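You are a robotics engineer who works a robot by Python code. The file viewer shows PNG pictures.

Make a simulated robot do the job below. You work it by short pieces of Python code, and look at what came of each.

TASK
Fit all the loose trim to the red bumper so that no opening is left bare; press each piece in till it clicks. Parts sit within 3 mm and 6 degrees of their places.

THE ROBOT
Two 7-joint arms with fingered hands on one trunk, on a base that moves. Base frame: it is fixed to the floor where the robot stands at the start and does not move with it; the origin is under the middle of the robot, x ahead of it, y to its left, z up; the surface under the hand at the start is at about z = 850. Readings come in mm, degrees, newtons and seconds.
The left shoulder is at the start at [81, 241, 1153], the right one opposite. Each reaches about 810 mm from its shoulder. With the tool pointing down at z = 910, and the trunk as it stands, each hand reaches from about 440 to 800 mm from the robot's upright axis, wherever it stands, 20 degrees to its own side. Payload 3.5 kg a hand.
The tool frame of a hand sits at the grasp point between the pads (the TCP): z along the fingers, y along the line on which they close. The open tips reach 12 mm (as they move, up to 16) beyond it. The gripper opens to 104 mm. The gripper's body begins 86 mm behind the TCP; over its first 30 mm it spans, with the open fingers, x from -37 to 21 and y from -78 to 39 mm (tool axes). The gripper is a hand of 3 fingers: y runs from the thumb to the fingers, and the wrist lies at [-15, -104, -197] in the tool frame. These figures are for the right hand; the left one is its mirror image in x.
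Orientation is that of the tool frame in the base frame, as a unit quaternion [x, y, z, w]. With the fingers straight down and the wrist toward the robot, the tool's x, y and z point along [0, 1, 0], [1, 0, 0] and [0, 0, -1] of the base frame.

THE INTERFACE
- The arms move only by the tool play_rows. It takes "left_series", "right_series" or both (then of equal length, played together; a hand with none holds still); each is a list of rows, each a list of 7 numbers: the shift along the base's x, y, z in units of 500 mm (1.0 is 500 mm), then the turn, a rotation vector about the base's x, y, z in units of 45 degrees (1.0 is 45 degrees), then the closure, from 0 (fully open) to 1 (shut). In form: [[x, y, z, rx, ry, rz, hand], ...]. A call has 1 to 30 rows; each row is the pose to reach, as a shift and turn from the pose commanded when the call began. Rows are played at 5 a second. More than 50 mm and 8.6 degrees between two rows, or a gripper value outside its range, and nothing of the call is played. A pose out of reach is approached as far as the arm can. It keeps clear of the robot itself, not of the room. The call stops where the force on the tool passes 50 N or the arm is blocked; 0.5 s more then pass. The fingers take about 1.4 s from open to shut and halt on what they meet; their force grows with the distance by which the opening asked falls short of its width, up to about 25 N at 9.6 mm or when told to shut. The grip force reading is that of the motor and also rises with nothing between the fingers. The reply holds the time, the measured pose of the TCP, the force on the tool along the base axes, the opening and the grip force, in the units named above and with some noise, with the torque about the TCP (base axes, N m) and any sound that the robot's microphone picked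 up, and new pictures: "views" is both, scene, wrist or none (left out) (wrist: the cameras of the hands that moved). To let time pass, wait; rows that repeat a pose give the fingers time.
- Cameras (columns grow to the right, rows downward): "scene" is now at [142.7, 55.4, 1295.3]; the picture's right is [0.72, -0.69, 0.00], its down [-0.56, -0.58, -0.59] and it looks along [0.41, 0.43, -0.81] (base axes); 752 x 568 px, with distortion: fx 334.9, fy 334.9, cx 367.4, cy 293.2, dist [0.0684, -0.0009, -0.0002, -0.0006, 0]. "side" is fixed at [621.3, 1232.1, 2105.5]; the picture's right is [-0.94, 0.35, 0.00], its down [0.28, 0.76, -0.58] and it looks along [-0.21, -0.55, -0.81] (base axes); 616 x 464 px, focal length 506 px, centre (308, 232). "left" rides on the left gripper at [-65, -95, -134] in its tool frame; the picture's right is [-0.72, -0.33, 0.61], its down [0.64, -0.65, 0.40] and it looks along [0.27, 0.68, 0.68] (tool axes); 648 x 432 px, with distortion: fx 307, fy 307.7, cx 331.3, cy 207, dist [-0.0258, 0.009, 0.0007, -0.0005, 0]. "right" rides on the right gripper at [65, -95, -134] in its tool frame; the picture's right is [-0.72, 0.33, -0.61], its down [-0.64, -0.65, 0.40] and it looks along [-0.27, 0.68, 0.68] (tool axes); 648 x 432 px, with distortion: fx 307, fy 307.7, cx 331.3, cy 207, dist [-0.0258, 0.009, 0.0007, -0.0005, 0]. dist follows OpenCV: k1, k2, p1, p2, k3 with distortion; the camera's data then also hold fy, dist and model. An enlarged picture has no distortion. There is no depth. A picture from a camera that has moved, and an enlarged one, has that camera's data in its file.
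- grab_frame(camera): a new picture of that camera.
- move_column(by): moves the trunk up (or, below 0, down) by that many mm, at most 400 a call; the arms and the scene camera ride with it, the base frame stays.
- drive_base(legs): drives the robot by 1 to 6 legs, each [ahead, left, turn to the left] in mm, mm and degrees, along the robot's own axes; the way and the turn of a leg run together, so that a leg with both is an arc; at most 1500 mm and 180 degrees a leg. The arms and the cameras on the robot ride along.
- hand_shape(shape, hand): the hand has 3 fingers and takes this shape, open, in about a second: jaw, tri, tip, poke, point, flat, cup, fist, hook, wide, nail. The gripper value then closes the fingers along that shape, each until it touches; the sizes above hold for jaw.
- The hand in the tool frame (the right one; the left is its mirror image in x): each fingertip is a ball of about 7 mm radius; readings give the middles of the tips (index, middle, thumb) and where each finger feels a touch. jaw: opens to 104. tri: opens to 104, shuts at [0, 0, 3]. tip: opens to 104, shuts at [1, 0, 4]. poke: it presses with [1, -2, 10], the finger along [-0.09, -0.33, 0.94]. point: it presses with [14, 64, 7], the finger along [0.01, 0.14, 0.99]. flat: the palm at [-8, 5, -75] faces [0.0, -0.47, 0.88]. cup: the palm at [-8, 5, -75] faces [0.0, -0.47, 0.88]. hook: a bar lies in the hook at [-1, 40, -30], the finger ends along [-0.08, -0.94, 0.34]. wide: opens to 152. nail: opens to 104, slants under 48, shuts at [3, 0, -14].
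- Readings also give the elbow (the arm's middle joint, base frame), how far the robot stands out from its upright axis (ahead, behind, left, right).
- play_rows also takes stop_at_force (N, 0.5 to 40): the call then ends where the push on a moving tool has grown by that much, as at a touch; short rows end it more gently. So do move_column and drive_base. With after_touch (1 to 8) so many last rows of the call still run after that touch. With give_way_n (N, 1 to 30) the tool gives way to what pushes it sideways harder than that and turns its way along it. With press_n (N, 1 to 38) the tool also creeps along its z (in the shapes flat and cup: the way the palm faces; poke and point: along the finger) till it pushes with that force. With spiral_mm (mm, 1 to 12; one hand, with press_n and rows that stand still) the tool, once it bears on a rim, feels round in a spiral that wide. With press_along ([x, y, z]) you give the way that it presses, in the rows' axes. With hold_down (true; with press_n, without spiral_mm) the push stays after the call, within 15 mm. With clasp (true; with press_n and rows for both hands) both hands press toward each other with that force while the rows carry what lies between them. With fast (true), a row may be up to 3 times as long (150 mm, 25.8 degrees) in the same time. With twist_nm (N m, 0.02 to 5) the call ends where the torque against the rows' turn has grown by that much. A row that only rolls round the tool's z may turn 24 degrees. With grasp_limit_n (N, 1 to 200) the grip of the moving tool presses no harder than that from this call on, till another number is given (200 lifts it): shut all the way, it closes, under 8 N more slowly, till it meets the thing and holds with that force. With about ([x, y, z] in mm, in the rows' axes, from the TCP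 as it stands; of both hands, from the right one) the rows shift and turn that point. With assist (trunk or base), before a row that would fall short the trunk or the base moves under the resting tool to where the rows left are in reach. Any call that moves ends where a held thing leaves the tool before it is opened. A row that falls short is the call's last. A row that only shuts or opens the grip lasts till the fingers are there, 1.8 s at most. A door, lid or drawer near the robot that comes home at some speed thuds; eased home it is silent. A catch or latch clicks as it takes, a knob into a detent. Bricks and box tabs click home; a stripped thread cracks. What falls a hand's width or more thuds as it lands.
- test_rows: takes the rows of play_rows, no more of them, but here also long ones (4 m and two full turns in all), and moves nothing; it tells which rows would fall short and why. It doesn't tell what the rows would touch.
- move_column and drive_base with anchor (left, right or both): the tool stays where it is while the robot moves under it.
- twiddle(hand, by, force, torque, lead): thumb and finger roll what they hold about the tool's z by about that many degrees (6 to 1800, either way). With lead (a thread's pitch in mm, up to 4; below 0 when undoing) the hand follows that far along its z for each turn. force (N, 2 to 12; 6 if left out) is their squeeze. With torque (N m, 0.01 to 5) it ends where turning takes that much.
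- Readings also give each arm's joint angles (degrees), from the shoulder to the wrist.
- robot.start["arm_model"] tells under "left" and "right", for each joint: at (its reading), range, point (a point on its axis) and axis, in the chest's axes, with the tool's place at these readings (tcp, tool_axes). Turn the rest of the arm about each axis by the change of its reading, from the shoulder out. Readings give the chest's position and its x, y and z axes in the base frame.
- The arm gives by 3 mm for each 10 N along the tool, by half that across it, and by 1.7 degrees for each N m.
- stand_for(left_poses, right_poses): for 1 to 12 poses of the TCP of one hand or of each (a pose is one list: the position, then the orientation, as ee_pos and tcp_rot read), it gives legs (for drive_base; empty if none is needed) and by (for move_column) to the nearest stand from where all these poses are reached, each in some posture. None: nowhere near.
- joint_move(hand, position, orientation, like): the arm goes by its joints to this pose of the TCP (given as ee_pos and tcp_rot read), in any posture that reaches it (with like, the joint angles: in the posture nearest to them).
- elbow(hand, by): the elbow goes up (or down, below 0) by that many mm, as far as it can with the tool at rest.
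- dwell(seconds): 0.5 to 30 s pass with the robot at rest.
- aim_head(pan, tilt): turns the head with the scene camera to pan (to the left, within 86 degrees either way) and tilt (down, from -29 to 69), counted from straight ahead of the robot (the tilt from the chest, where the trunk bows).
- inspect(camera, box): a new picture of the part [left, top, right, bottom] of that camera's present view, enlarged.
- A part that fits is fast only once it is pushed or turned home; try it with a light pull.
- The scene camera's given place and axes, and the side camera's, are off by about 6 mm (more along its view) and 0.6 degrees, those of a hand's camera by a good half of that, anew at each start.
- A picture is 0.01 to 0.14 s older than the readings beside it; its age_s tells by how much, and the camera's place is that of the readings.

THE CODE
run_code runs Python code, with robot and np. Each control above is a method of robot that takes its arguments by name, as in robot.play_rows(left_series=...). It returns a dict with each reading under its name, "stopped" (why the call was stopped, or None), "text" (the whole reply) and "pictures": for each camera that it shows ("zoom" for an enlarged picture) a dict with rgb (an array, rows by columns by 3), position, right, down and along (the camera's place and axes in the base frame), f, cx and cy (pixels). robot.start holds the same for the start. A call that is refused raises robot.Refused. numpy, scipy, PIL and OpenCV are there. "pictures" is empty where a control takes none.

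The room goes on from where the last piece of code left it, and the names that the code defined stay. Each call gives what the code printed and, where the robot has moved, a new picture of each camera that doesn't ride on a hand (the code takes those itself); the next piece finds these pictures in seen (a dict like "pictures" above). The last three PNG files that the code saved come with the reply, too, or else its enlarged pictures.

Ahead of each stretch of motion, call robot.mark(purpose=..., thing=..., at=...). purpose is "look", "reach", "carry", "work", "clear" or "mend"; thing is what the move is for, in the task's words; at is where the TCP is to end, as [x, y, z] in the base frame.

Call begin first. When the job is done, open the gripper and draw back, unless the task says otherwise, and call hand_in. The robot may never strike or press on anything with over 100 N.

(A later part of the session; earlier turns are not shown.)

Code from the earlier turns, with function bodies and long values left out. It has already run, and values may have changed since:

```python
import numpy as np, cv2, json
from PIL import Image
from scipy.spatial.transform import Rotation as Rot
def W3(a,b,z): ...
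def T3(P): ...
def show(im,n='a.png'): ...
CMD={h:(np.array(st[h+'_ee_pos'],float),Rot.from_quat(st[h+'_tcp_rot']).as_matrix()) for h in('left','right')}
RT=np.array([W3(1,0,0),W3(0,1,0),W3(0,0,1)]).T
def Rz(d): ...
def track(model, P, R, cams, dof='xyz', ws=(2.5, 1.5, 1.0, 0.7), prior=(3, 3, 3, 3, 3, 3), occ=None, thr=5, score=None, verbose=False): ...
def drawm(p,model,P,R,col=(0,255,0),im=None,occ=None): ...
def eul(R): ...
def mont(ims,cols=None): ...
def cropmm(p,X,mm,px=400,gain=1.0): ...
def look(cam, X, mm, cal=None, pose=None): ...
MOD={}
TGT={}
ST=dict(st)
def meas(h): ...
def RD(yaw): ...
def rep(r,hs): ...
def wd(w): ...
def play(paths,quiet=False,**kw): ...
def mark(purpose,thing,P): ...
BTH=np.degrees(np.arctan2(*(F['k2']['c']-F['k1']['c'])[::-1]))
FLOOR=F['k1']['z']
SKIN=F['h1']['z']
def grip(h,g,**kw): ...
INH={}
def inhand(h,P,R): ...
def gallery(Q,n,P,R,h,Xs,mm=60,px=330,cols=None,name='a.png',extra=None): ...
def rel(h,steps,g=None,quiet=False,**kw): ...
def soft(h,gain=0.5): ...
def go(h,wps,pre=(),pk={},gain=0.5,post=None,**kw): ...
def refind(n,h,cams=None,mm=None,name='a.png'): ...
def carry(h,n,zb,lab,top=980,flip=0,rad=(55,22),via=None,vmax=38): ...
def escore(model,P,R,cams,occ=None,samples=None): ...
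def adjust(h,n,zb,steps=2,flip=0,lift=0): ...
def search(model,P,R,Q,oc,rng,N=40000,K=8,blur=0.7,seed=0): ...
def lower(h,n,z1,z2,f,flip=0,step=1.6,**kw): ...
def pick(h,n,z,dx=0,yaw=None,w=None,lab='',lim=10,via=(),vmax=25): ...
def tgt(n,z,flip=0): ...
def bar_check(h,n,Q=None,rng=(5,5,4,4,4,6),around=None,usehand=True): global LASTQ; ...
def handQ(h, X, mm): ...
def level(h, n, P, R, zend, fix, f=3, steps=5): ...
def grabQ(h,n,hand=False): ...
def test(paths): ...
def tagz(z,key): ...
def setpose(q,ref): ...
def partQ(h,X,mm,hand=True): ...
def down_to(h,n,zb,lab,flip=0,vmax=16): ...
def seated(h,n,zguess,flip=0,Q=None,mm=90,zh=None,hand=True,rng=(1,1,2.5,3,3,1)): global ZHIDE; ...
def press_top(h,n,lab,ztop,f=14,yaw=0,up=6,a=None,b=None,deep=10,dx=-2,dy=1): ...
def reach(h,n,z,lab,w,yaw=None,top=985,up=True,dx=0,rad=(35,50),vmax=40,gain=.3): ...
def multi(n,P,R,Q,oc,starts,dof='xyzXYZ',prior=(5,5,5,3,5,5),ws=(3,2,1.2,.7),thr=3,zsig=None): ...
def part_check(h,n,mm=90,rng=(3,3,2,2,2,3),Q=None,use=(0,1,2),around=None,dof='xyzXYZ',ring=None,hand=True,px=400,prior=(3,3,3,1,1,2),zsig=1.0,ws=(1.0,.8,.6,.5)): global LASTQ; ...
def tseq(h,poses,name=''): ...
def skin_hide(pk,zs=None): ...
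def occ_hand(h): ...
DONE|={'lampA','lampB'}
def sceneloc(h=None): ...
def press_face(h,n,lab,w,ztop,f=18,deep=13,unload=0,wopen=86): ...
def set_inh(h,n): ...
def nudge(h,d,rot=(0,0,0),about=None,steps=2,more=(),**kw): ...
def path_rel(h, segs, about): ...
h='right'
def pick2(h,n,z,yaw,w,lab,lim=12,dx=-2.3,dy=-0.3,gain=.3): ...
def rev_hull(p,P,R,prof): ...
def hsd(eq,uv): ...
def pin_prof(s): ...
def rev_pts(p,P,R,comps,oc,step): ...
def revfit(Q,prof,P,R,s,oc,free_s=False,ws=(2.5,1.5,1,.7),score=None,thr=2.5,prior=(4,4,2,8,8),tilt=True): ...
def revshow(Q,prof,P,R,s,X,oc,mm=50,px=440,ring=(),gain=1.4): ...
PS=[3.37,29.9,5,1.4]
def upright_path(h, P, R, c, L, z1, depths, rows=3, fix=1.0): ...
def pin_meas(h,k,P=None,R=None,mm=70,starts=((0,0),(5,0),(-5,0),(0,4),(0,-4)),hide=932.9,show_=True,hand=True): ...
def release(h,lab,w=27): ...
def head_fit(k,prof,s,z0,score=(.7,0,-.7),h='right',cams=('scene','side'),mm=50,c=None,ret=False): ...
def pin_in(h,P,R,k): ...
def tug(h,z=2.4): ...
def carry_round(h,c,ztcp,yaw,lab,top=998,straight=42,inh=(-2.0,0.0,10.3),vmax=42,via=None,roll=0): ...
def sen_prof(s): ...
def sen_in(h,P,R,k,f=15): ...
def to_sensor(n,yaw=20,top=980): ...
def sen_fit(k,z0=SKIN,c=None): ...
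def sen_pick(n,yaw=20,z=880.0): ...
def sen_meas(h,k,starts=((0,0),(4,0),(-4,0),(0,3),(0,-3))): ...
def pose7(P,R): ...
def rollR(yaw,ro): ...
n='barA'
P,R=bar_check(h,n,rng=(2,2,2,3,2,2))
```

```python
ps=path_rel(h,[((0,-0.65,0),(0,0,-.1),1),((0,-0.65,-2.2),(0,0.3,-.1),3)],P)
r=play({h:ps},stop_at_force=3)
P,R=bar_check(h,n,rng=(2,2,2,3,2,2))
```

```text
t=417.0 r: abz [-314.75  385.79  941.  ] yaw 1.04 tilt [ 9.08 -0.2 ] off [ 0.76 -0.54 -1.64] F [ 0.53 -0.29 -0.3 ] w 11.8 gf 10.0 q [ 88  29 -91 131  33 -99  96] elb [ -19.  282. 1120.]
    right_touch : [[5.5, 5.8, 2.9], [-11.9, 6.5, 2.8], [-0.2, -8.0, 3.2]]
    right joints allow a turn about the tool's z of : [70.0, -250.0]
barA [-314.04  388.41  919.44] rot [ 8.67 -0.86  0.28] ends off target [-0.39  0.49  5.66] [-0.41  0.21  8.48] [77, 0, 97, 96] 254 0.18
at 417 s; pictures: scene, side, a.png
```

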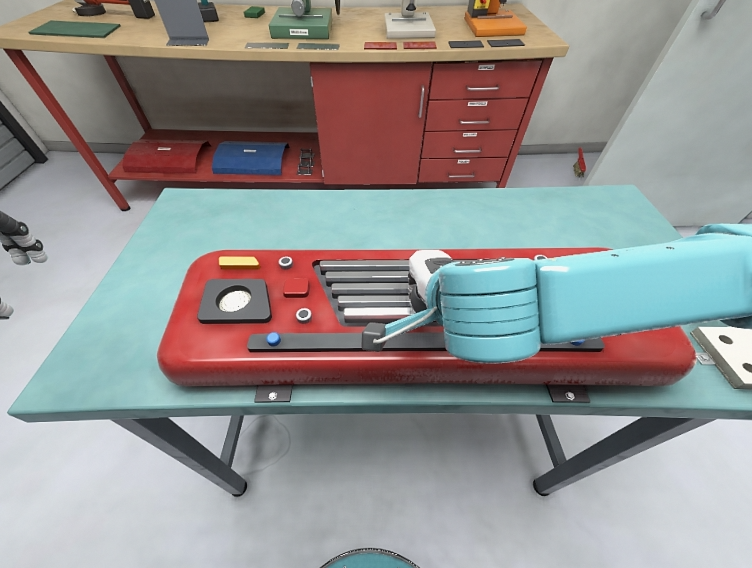

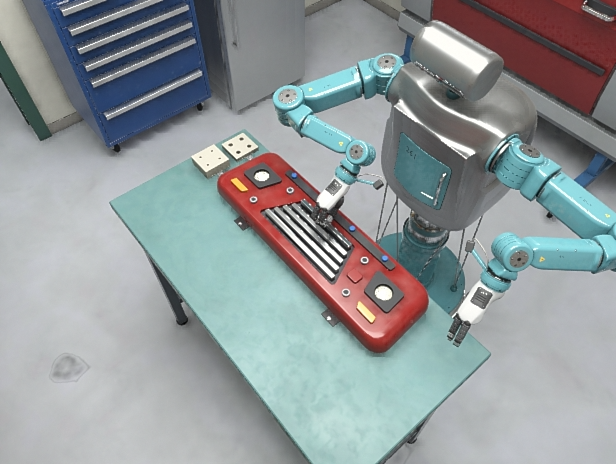

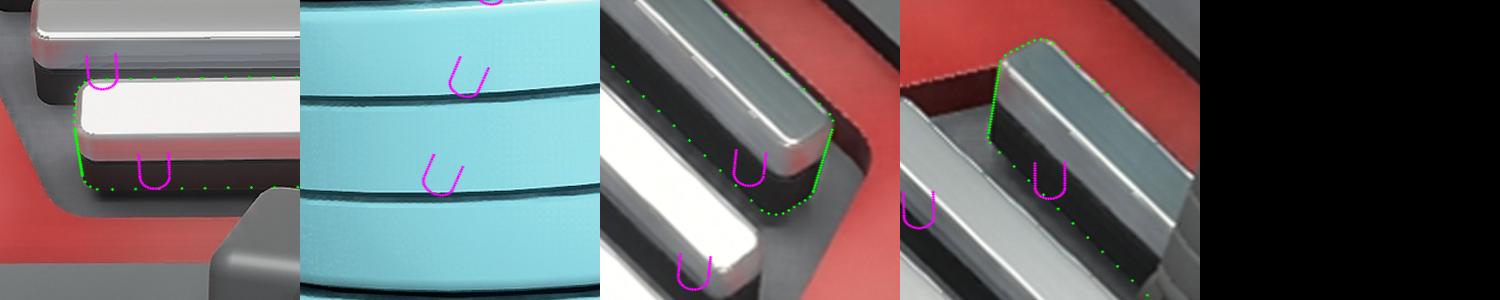

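```python
ps=path_rel(h,[((0.25,-0.15,-0.5),(0,0.9,0),3)],P)
r=play({h:ps},stop_at_force=3)
P,R=bar_check(h,n,rng=(2,2,2,3,2,2))
```

```text
t=417.8 r: abz [-314.5   385.28  941.5 ] yaw 0.92 tilt [9.03 0.45] off [ 0.42 -0.9  -0.65] F [ 0.06 -0.44 -0.6 ] w 11.8 gf 9.9 q [ 88  29 -90 131  33 -98  96] elb [ -17.  282. 1119.]
    right_touch : [[6.0, 6.1, 3.3], [-11.7, 6.1, 3.7], [-0.4, -8.3, 3.8]]
    right joints allow a turn about the tool's z of : [70.0, -260.0]
barA [-313.35  388.33  919.51] rot [ 8.38 -0.78  0.26] ends off target [0.29 0.45 5.87] [0.27 0.11 8.42] [74, 0, 102, 96] 254 0.18
at 418 s; pictures: scene, side, a.png
```

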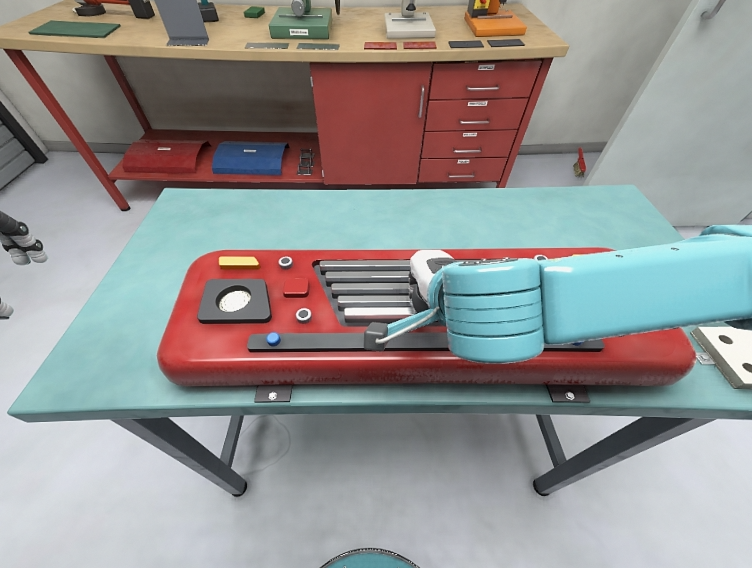

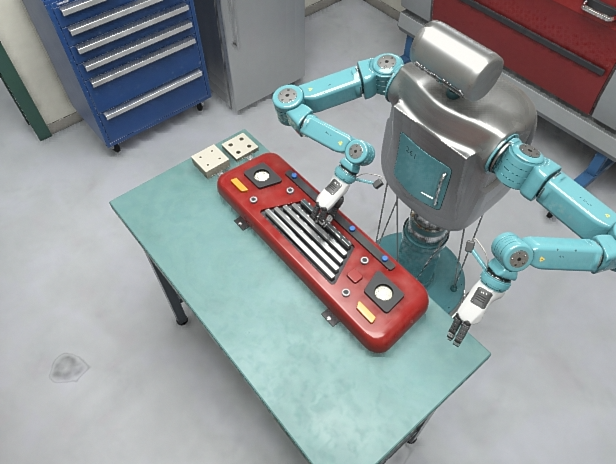

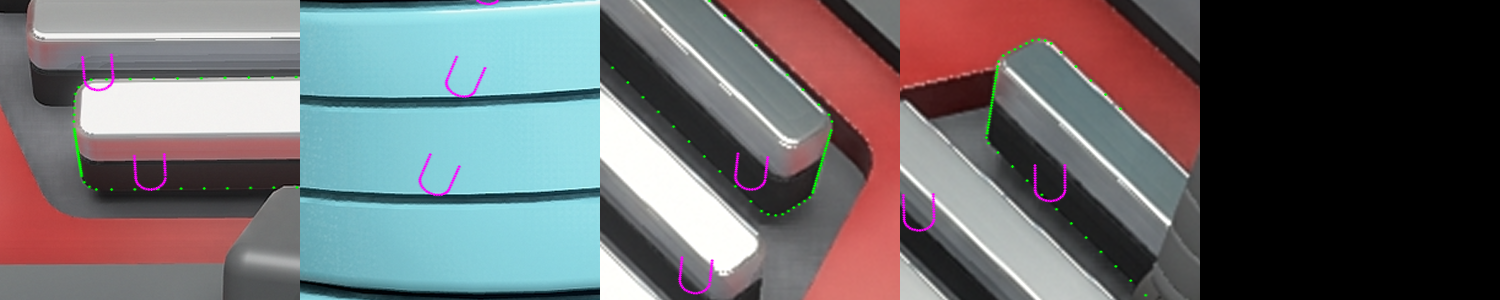

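```python
r=rel(h,[(-0.1,-0.1,-0.8),(-0.1,-0.1,-1.6)],stop_at_force=3)
P,R=bar_check(h,n,rng=(2,2,2,3,2,2))
L=MOD[n][0]['V'][1,0]-14; hs=[(P+R@[s_*L,0,0])[2]-FLOOR for s_ in(-1,1)]
if max(hs)<8.0:
    mark('clear','grille bar',CMD[h][0]+[0,0,8])
    r=grip(h,wd(19))
    P,R=bar_check(h,n,rng=(1.5,1.5,4,9,2,1),around=(tgt(n,916)[0],RT@Rz(BTH)@Rot.from_euler('x',4,degrees=True).as_matrix()))
```

```text
t=418.4 r: abz [-313.58  385.81  940.2 ] yaw 0.92 tilt [9.1  0.36] off [ 1.44 -0.27 -0.35] F [ 0.32 -0.   -0.3 ] w 11.8 gf 9.9 q [ 88  29 -91 131  33 -98  96] elb [ -17.  282. 1119.]
    right_touch : [[5.6, 5.8, 3.4], [-12.6, 6.0, 3.7], [-0.4, -7.9, 2.6]]
    right joints allow a turn about the tool's z of : [70.0, -260.0]
barA [-313.52  388.39  918.41] rot [ 8.38 -0.18  0.29] ends off target [0.12 0.45 5.74] [0.12 0.22 6.34] [75, 0, 102, 97] 262 0.17
t=419.7 r: abz [-313.61  385.72  940.3 ] yaw 0.92 tilt [9.1  0.36] off [ 1.41 -0.37 -0.25] F [-0.13 -0.69 -0.4 ] w 18.8 gf 0.0 q [ 88  29 -91 131  33 -98  96] elb [ -17.  282. 1119.]
    left_mean force : [0.04, -0.23, -0.11]
    right_mean force : [0.24, -0.13, -0.06]
    right joints allow a turn about the tool's z of : [70.0, -260.0]
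tips [[6.1, 16.2, 3.9], [-11.2, 15.3, 3.8], [0.4, -16.4, 3.1]]
barA [-313.7   387.72  913.79] rot [ 0.29 -0.05  0.42] ends off target [-0.06 -0.42  1.33] [-0.06 -0.24  1.51] [73, 0, 112, 94] 277 0.14
at 420 s; pictures: scene, side, a.png
```

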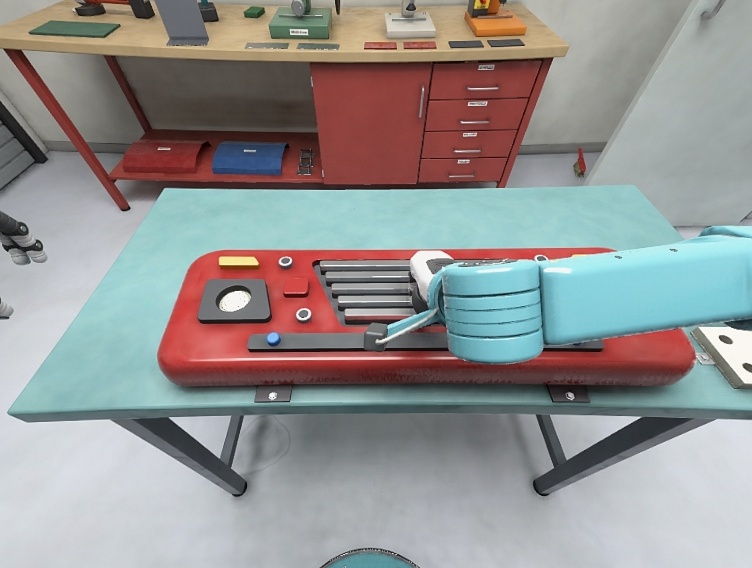

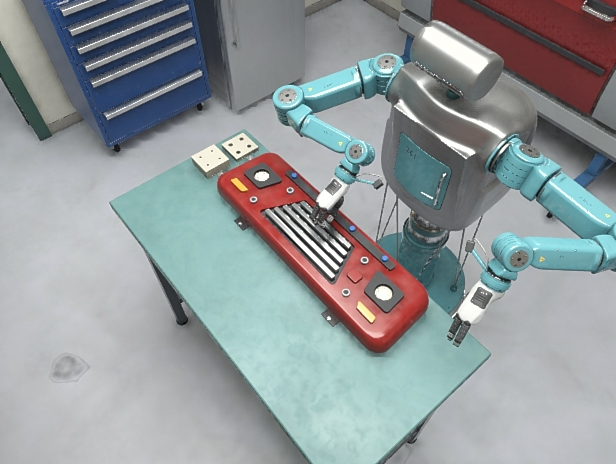

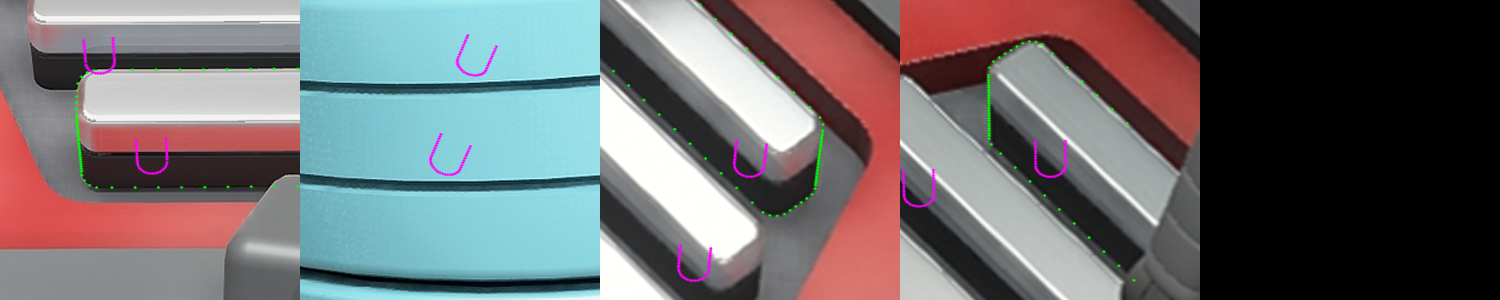

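```python
ROLL=PITCH=0
r=press_top(h,'barA','grille bar',935.8)
P,R=bar_check(h,n,rng=(1,1,2,2,1,1),around=tgt(n,912.8))
```

```text
STOPPED: stopped in row 8 (right hand): the force on the tool changed by as much as was asked; the commanded pose now lies on the row's line, as far along as the tool got
t=423.3 r: abz [-315.71  387.6   943.3 ] yaw -0.04 tilt [-0.04  0.25] off [0. 0. 0.] F [-0.87  1.15  2.3 ] w 0.1 gf 9.7 q [ 89  29 -86 125  45 -97  92] elb [ -22.  280. 1124.]
    right joints allow a turn about the tool's z of : [90.0, -240.0]
    heard : snap
    stopped in row 8 (right hand) : the force on the tool changed by as much as was asked; the commanded pose now lies on the row's line, as far along as the tool got
barA [-313.65  387.95  912.38] rot [0.12 0.06 0.41] ends off target [-0.01 -0.18  0.11] [-0.01 -0.02 -0.07] [79, 76, 105, 90] 344 0.21
at 423 s; pictures: scene, side, a.png
```

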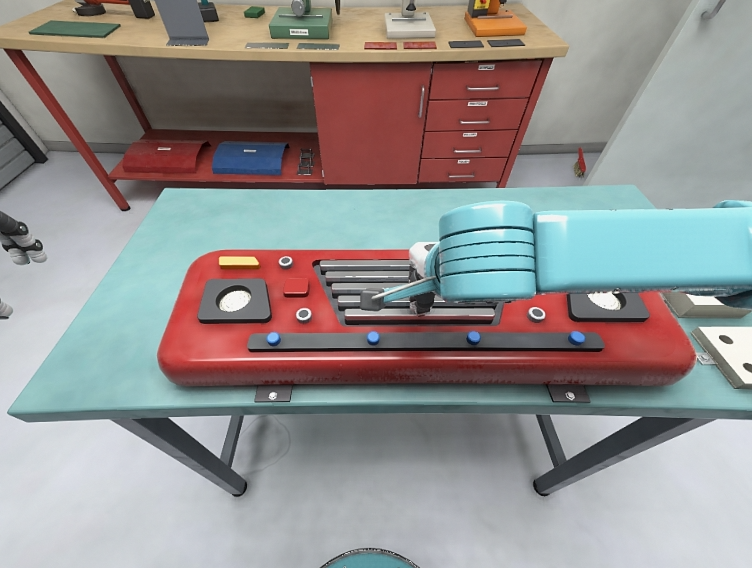

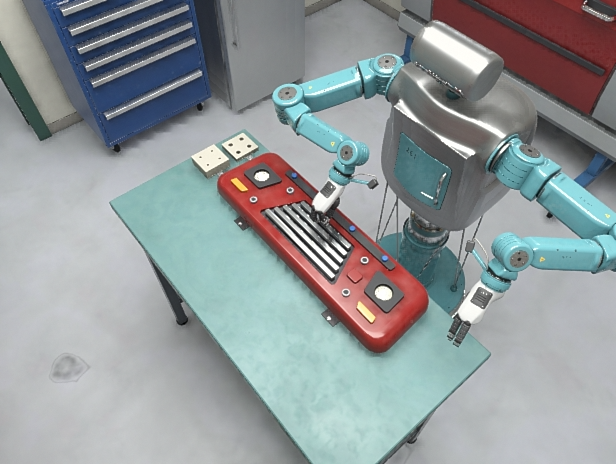

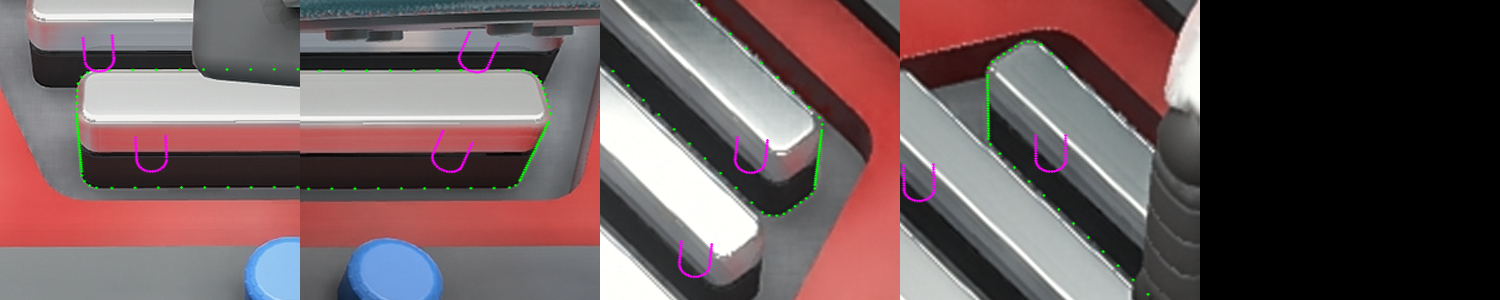

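```python
DONE.add('barA')
Pk=W3(70,350,1030); P0=CMD[h][0]; mark('clear','grille bar',Pk)
r=go(h,[(np.r_[P0[:2],1010],None,wd(40)),(Pk,RD(15),0.0)],pk=dict(rad=40,vmax=42),gain=0.3)
ims=[look('scene',W3(a_,420,925),330)['rgb'] for a_ in (-560,-313,-70)]
show(mont(ims,3),'s.png')
q=look('side',W3(-313,420,920),620); show(cv2.resize(q['rgb'],None,fx=2,fy=2,interpolation=cv2.INTER_CUBIC),'d.png')
```

```text
t=426.6 r: abz [  70.38  348.15 1029.6 ] yaw 15.05 tilt [-0.33 -0.15] off [ 0.38 -1.85 -0.4 ] F [-0.09  0.66 -0.1 ] w 96.6 gf 0.1 q [ 86 100 -67 116  96 -61   1] elb [ 157.  -19. 1185.]
    right joints allow a turn about the tool's z of : [90.0, -170.0]
at 427 s; pictures: scene, side, d.png
```

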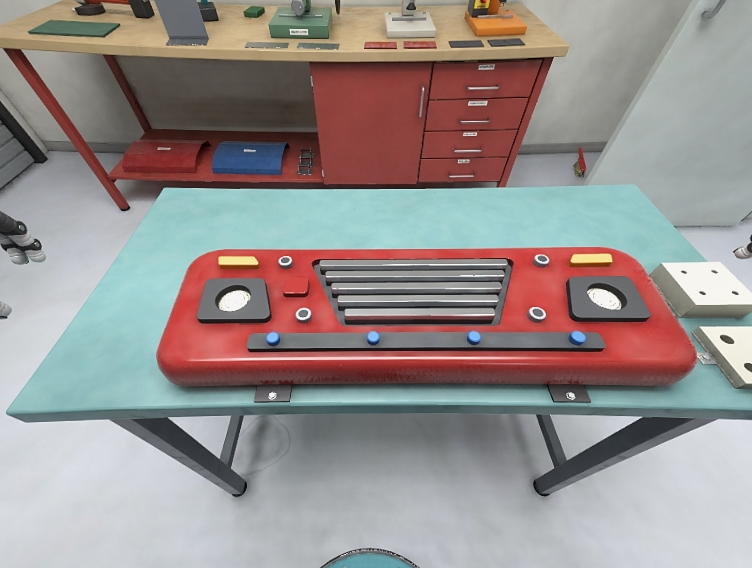

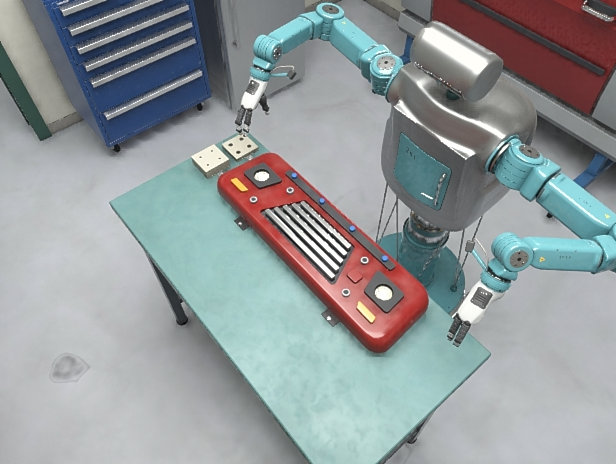

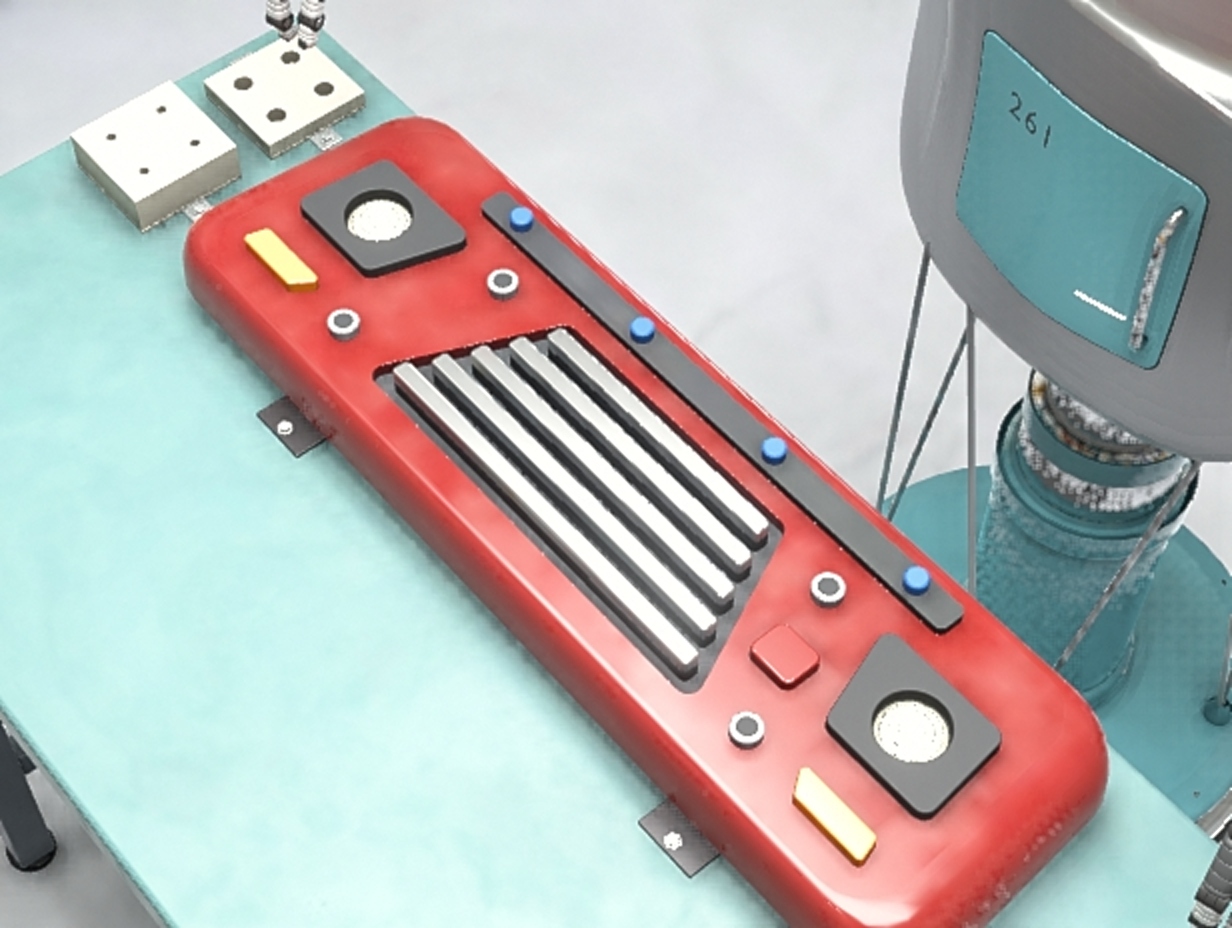

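```python
import io,contextlib
def quiet(f,*a,**k):
    b=io.StringIO()
    with contextlib.redirect_stdout(b): o=f(*a,**k)
    print([l for l in b.getvalue().splitlines() if 'locate' not in l][-1]); return o
for k in ('q1','q2','q3','q4'): quiet(head_fit,k,pin_prof,PS,932.45)
for k in ('h1','h2','h3','h4'): quiet(sen_fit,k)
ROLL=PITCH=0
for n_ in ('barA','barE','barC','barB','barD','strip'):
    P,R=tgt(n_,912.5); INH[h]=inhand(h,P,R); ZHIDE=SKIN+.6 if n_=='strip' else None
    quiet(bar_check,h,n_,rng=(1,1,1.5,2,.5,.4),around=(P,R))
ZHIDE=None
for n_ in ('cap','mk1','mk2','bez1','bez2','lampA','lampB'): print(n_,TGT[n_],[ (m.get('z0'),m.get('z1')) for m in MOD[n_]])
ims=[look('scene',W3(a_,420,925),260)['rgb'] for a_ in (-570,-60)]
show(mont(ims,2),'a.png')
```

```text
q1 seat [-0.02 -0.22  0.43] 234 0.02
q2 seat [-0.34 -0.25  0.43] 231 0.01
q3 seat [ 0.33 -0.32  0.5 ] 232 0.04
q4 seat [ 0.06 -0.38  0.47] 227 0.04
h1 seat [-0.06 -0.08  0.19] 387 0.32
h2 seat [-0.03 -0.14  0.2 ] 393 0.31
h3 seat [-0.05 -0.14  0.32] 387 0.34
h4 seat [ 0.   -0.09  0.2 ] 392 0.3
barA [-313.68  387.97  912.41] rot [0.17 0.05 0.4 ] ends off target [-0.04 -0.14  0.12] [-0.04 -0.02 -0.03] [85, 85, 136, 128] 432 0.26
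barE [-313.84  414.99  912.64] rot [6.9  0.04 0.34] ends off target [0.13 1.87 0.34] [0.13 1.78 0.2 ] [59, 61, 111, 104] 288 0.18
barC [-314.01  438.    912.5 ] rot [-0.09 -0.01  0.36] ends off target [-0.05 -0.01  0.11] [-0.05 -0.03  0.15] [59, 56, 107, 107] 328 0.09
barB [-314.17  463.01  912.53] rot [-0.17 -0.02  0.38] ends off target [-0.09 -0.03  0.12] [-0.09  0.06  0.21] [58, 55, 100, 102] 313 0.12
barD [-314.3   487.99  912.51] rot [-0.28 -0.    0.36] ends off target [-0.   -0.02  0.13] [-0.   -0.02  0.15] [57, 53, 94, 97] 300 0.11
strip [-313.24  342.29  912.72] rot [0.62 0.05 0.41] ends off target [0.06 0.06 0.56] [0.06 0.42 0.15] [56, 49, 76, 93] 229 0.32
cap [-497.92  438.9   912.37] [(0, 20.2)]
mk1 [-30.4  495.85 912.37] [(0, 21.5)]
mk2 [-598.2   492.26  912.37] [(0, 21.5)]
bez1 [-585.7   414.31  912.37] [(0, 21.5), (None, 21.5)]
bez2 [-41.85 417.73 912.37] [(0, 21.5), (None, 21.5)]
lampA [-41.85 417.73 892.5 ] [(0, 30.3), (None, 30.3)]
lampB [-585.7   414.31  892.5 ] [(0, 30.3), (None, 30.3)]
at 427 s; pictures: a.png
```

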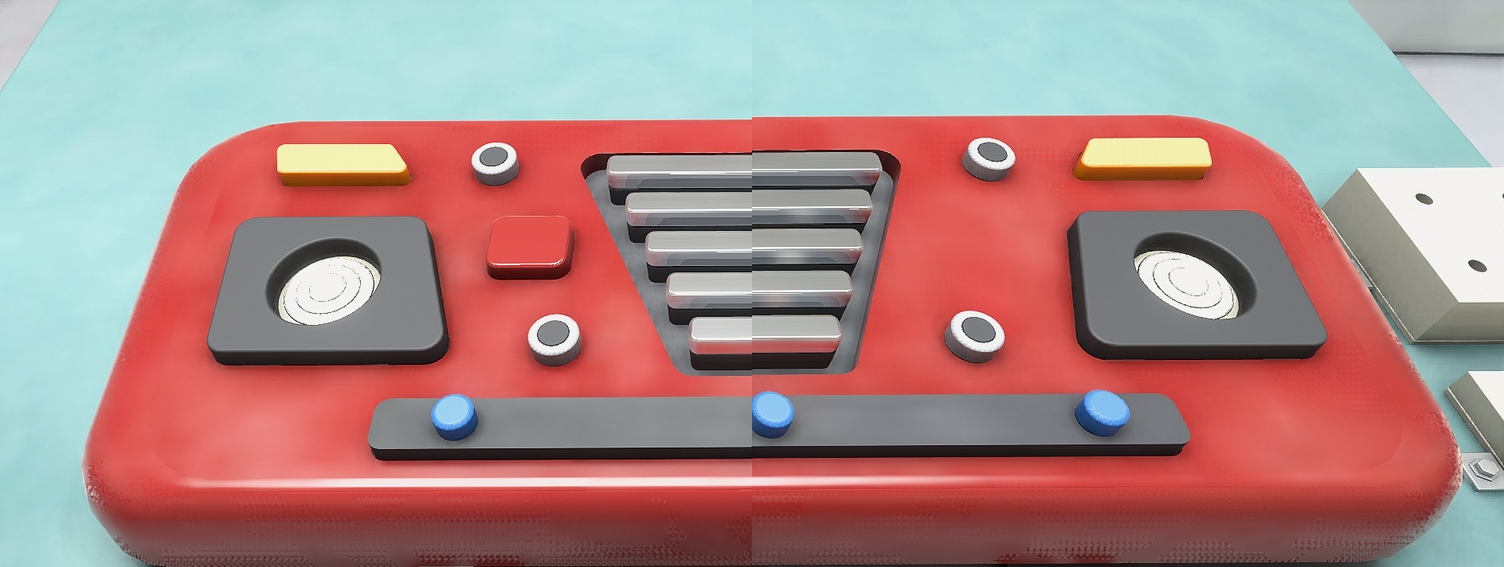

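```python
ZHIDE=920
P,R=tgt('barE',912.45); INH[h]=inhand(h,P,R); Q=grabQ(h,'barE'); oc=occ_hand(h)
P2,R2,info=track(MOD['barE'],P,R,Q,dof='xyzXYZ',ws=(1.0,.7,.5),occ=oc,prior=(2,2,2,3,1,1)); print('barE',T3(P2)-TGT['barE'],eul(R2),info['inl'],info['err'])
ZHIDE=None
L=MOD['barE'][0]['V'][1,0]-14; Xs=[P+R@[s_*L,0,10] for s_ in(-1,1)]
gallery(Q,'barE',P,R,h,Xs+Xs,mm=70,px=380,name='e.png')
for n_ in ('cap','mk1','mk2','bez1','bez2'):
    best=None
    for fl in (0,180):
        b=io.StringIO()
        with contextlib.redirect_stdout(b):
            P,R=tgt(n_,912.45,fl); Q=partQ(h,P+[0,0,18],130 if 'bez' in n_ else 90,False); ZHIDE=SKIN+.6; oc=occ_hand(h)
            P2,R2,info=track(MOD[n_],P,R,Q,dof='xyzXYZ',ws=(1.2,.8,.6),occ=oc,prior=(2,2,2,1,1,1)); ZHIDE=None
        if best is None or info['inl']>best[2]['inl']: best=(P2,R2,info,fl)
    print(n_,best[3],T3(best[0])-TGT[n_],eul(best[1]),best[2]['inl'],best[2]['err'])
show(np.array(Image.open('e.png')),'e.png')
```

```text
barE [0.13 0.12 0.18] [1.06 0.03 0.34] 205 0.13
cap 0 [ 0.27  2.   -0.35] [ 7.68 -0.22  0.26] 85 0.28
mk1 0 [ 0.   -0.11  0.63] [0.06 0.04 0.48] 142 0.09
mk2 0 [-0.13  0.12  0.33] [0.39 0.07 0.2 ] 141 0.09
bez1 0 [-0.01 -0.13  0.43] [0.49 0.28 0.58] 355 0.22
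bez2 0 [ 0.01 -0.08  0.49] [ 0.21 -0.52  0.47] 384 0.17
at 427 s; pictures: e.png
```

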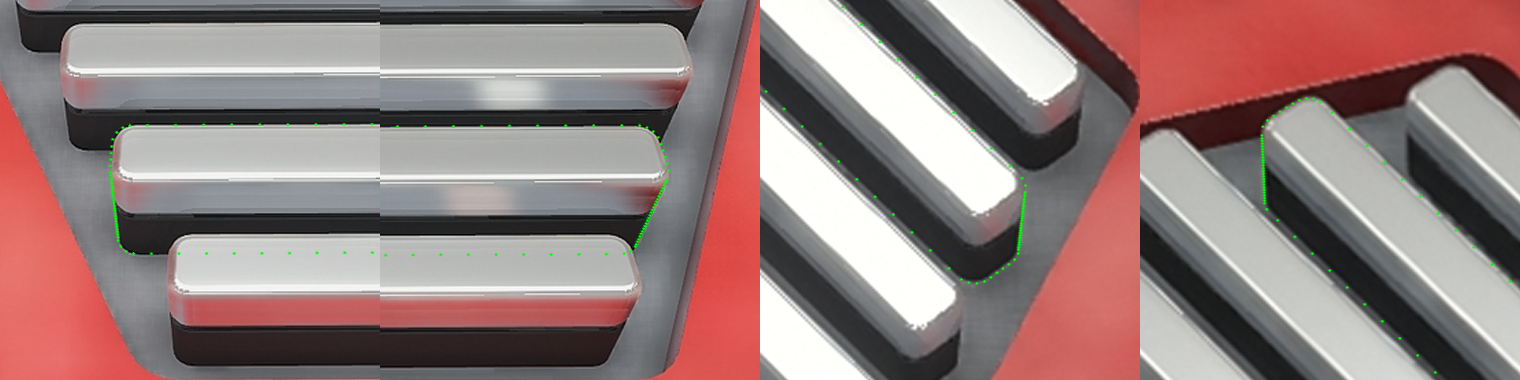

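```python
ZHIDE=SKIN+.3; ims=[]
for n_,mm in (('cap',60),('mk1',80)):
    P,R=tgt(n_,912.45,0)
    with contextlib.redirect_stdout(io.StringIO()): Q=partQ(h,P+[0,0,18],90,False)
    for q in Q:
        c=cropmm(q,P+[0,0,16],mm,380); drawm(c,MOD[n_],P,R,im=c['rgb'],occ=occ_hand(h)); ims.append(c['rgb'])
ZHIDE=None
show(mont(ims,4))
rep(ST,[]) if False else None
print(T3(meas('left')[0]),ST['left_grip_width'],T3(meas('right')[0]),ST['right_grip_width'])
```

```text
[-793.56  373.72 1013.7 ] 70.2 [  70.38  348.15 1029.6 ] 96.6
at 427 s; pictures: a.png
```

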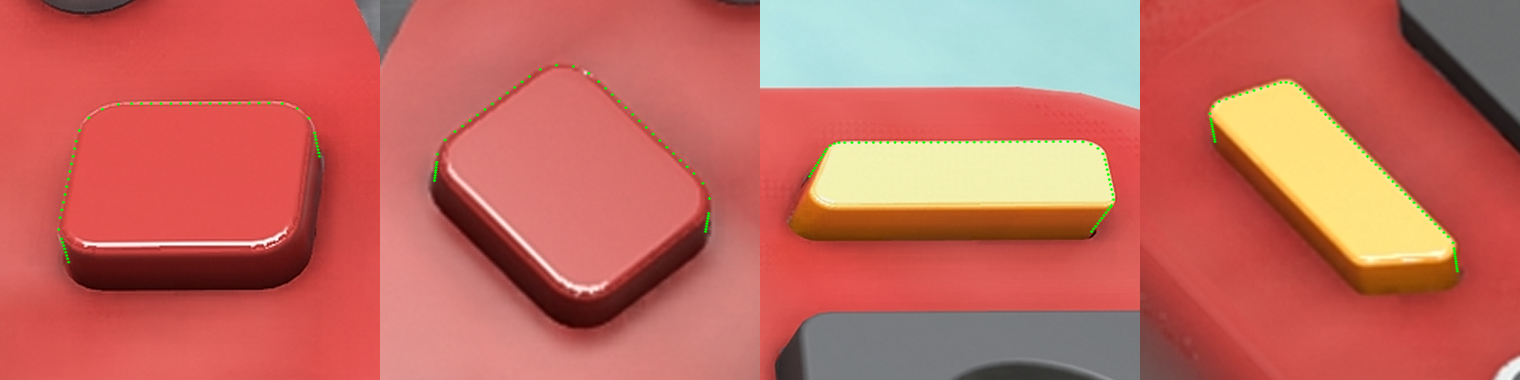

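Request:
hand_in()

```text
Handed in.
```

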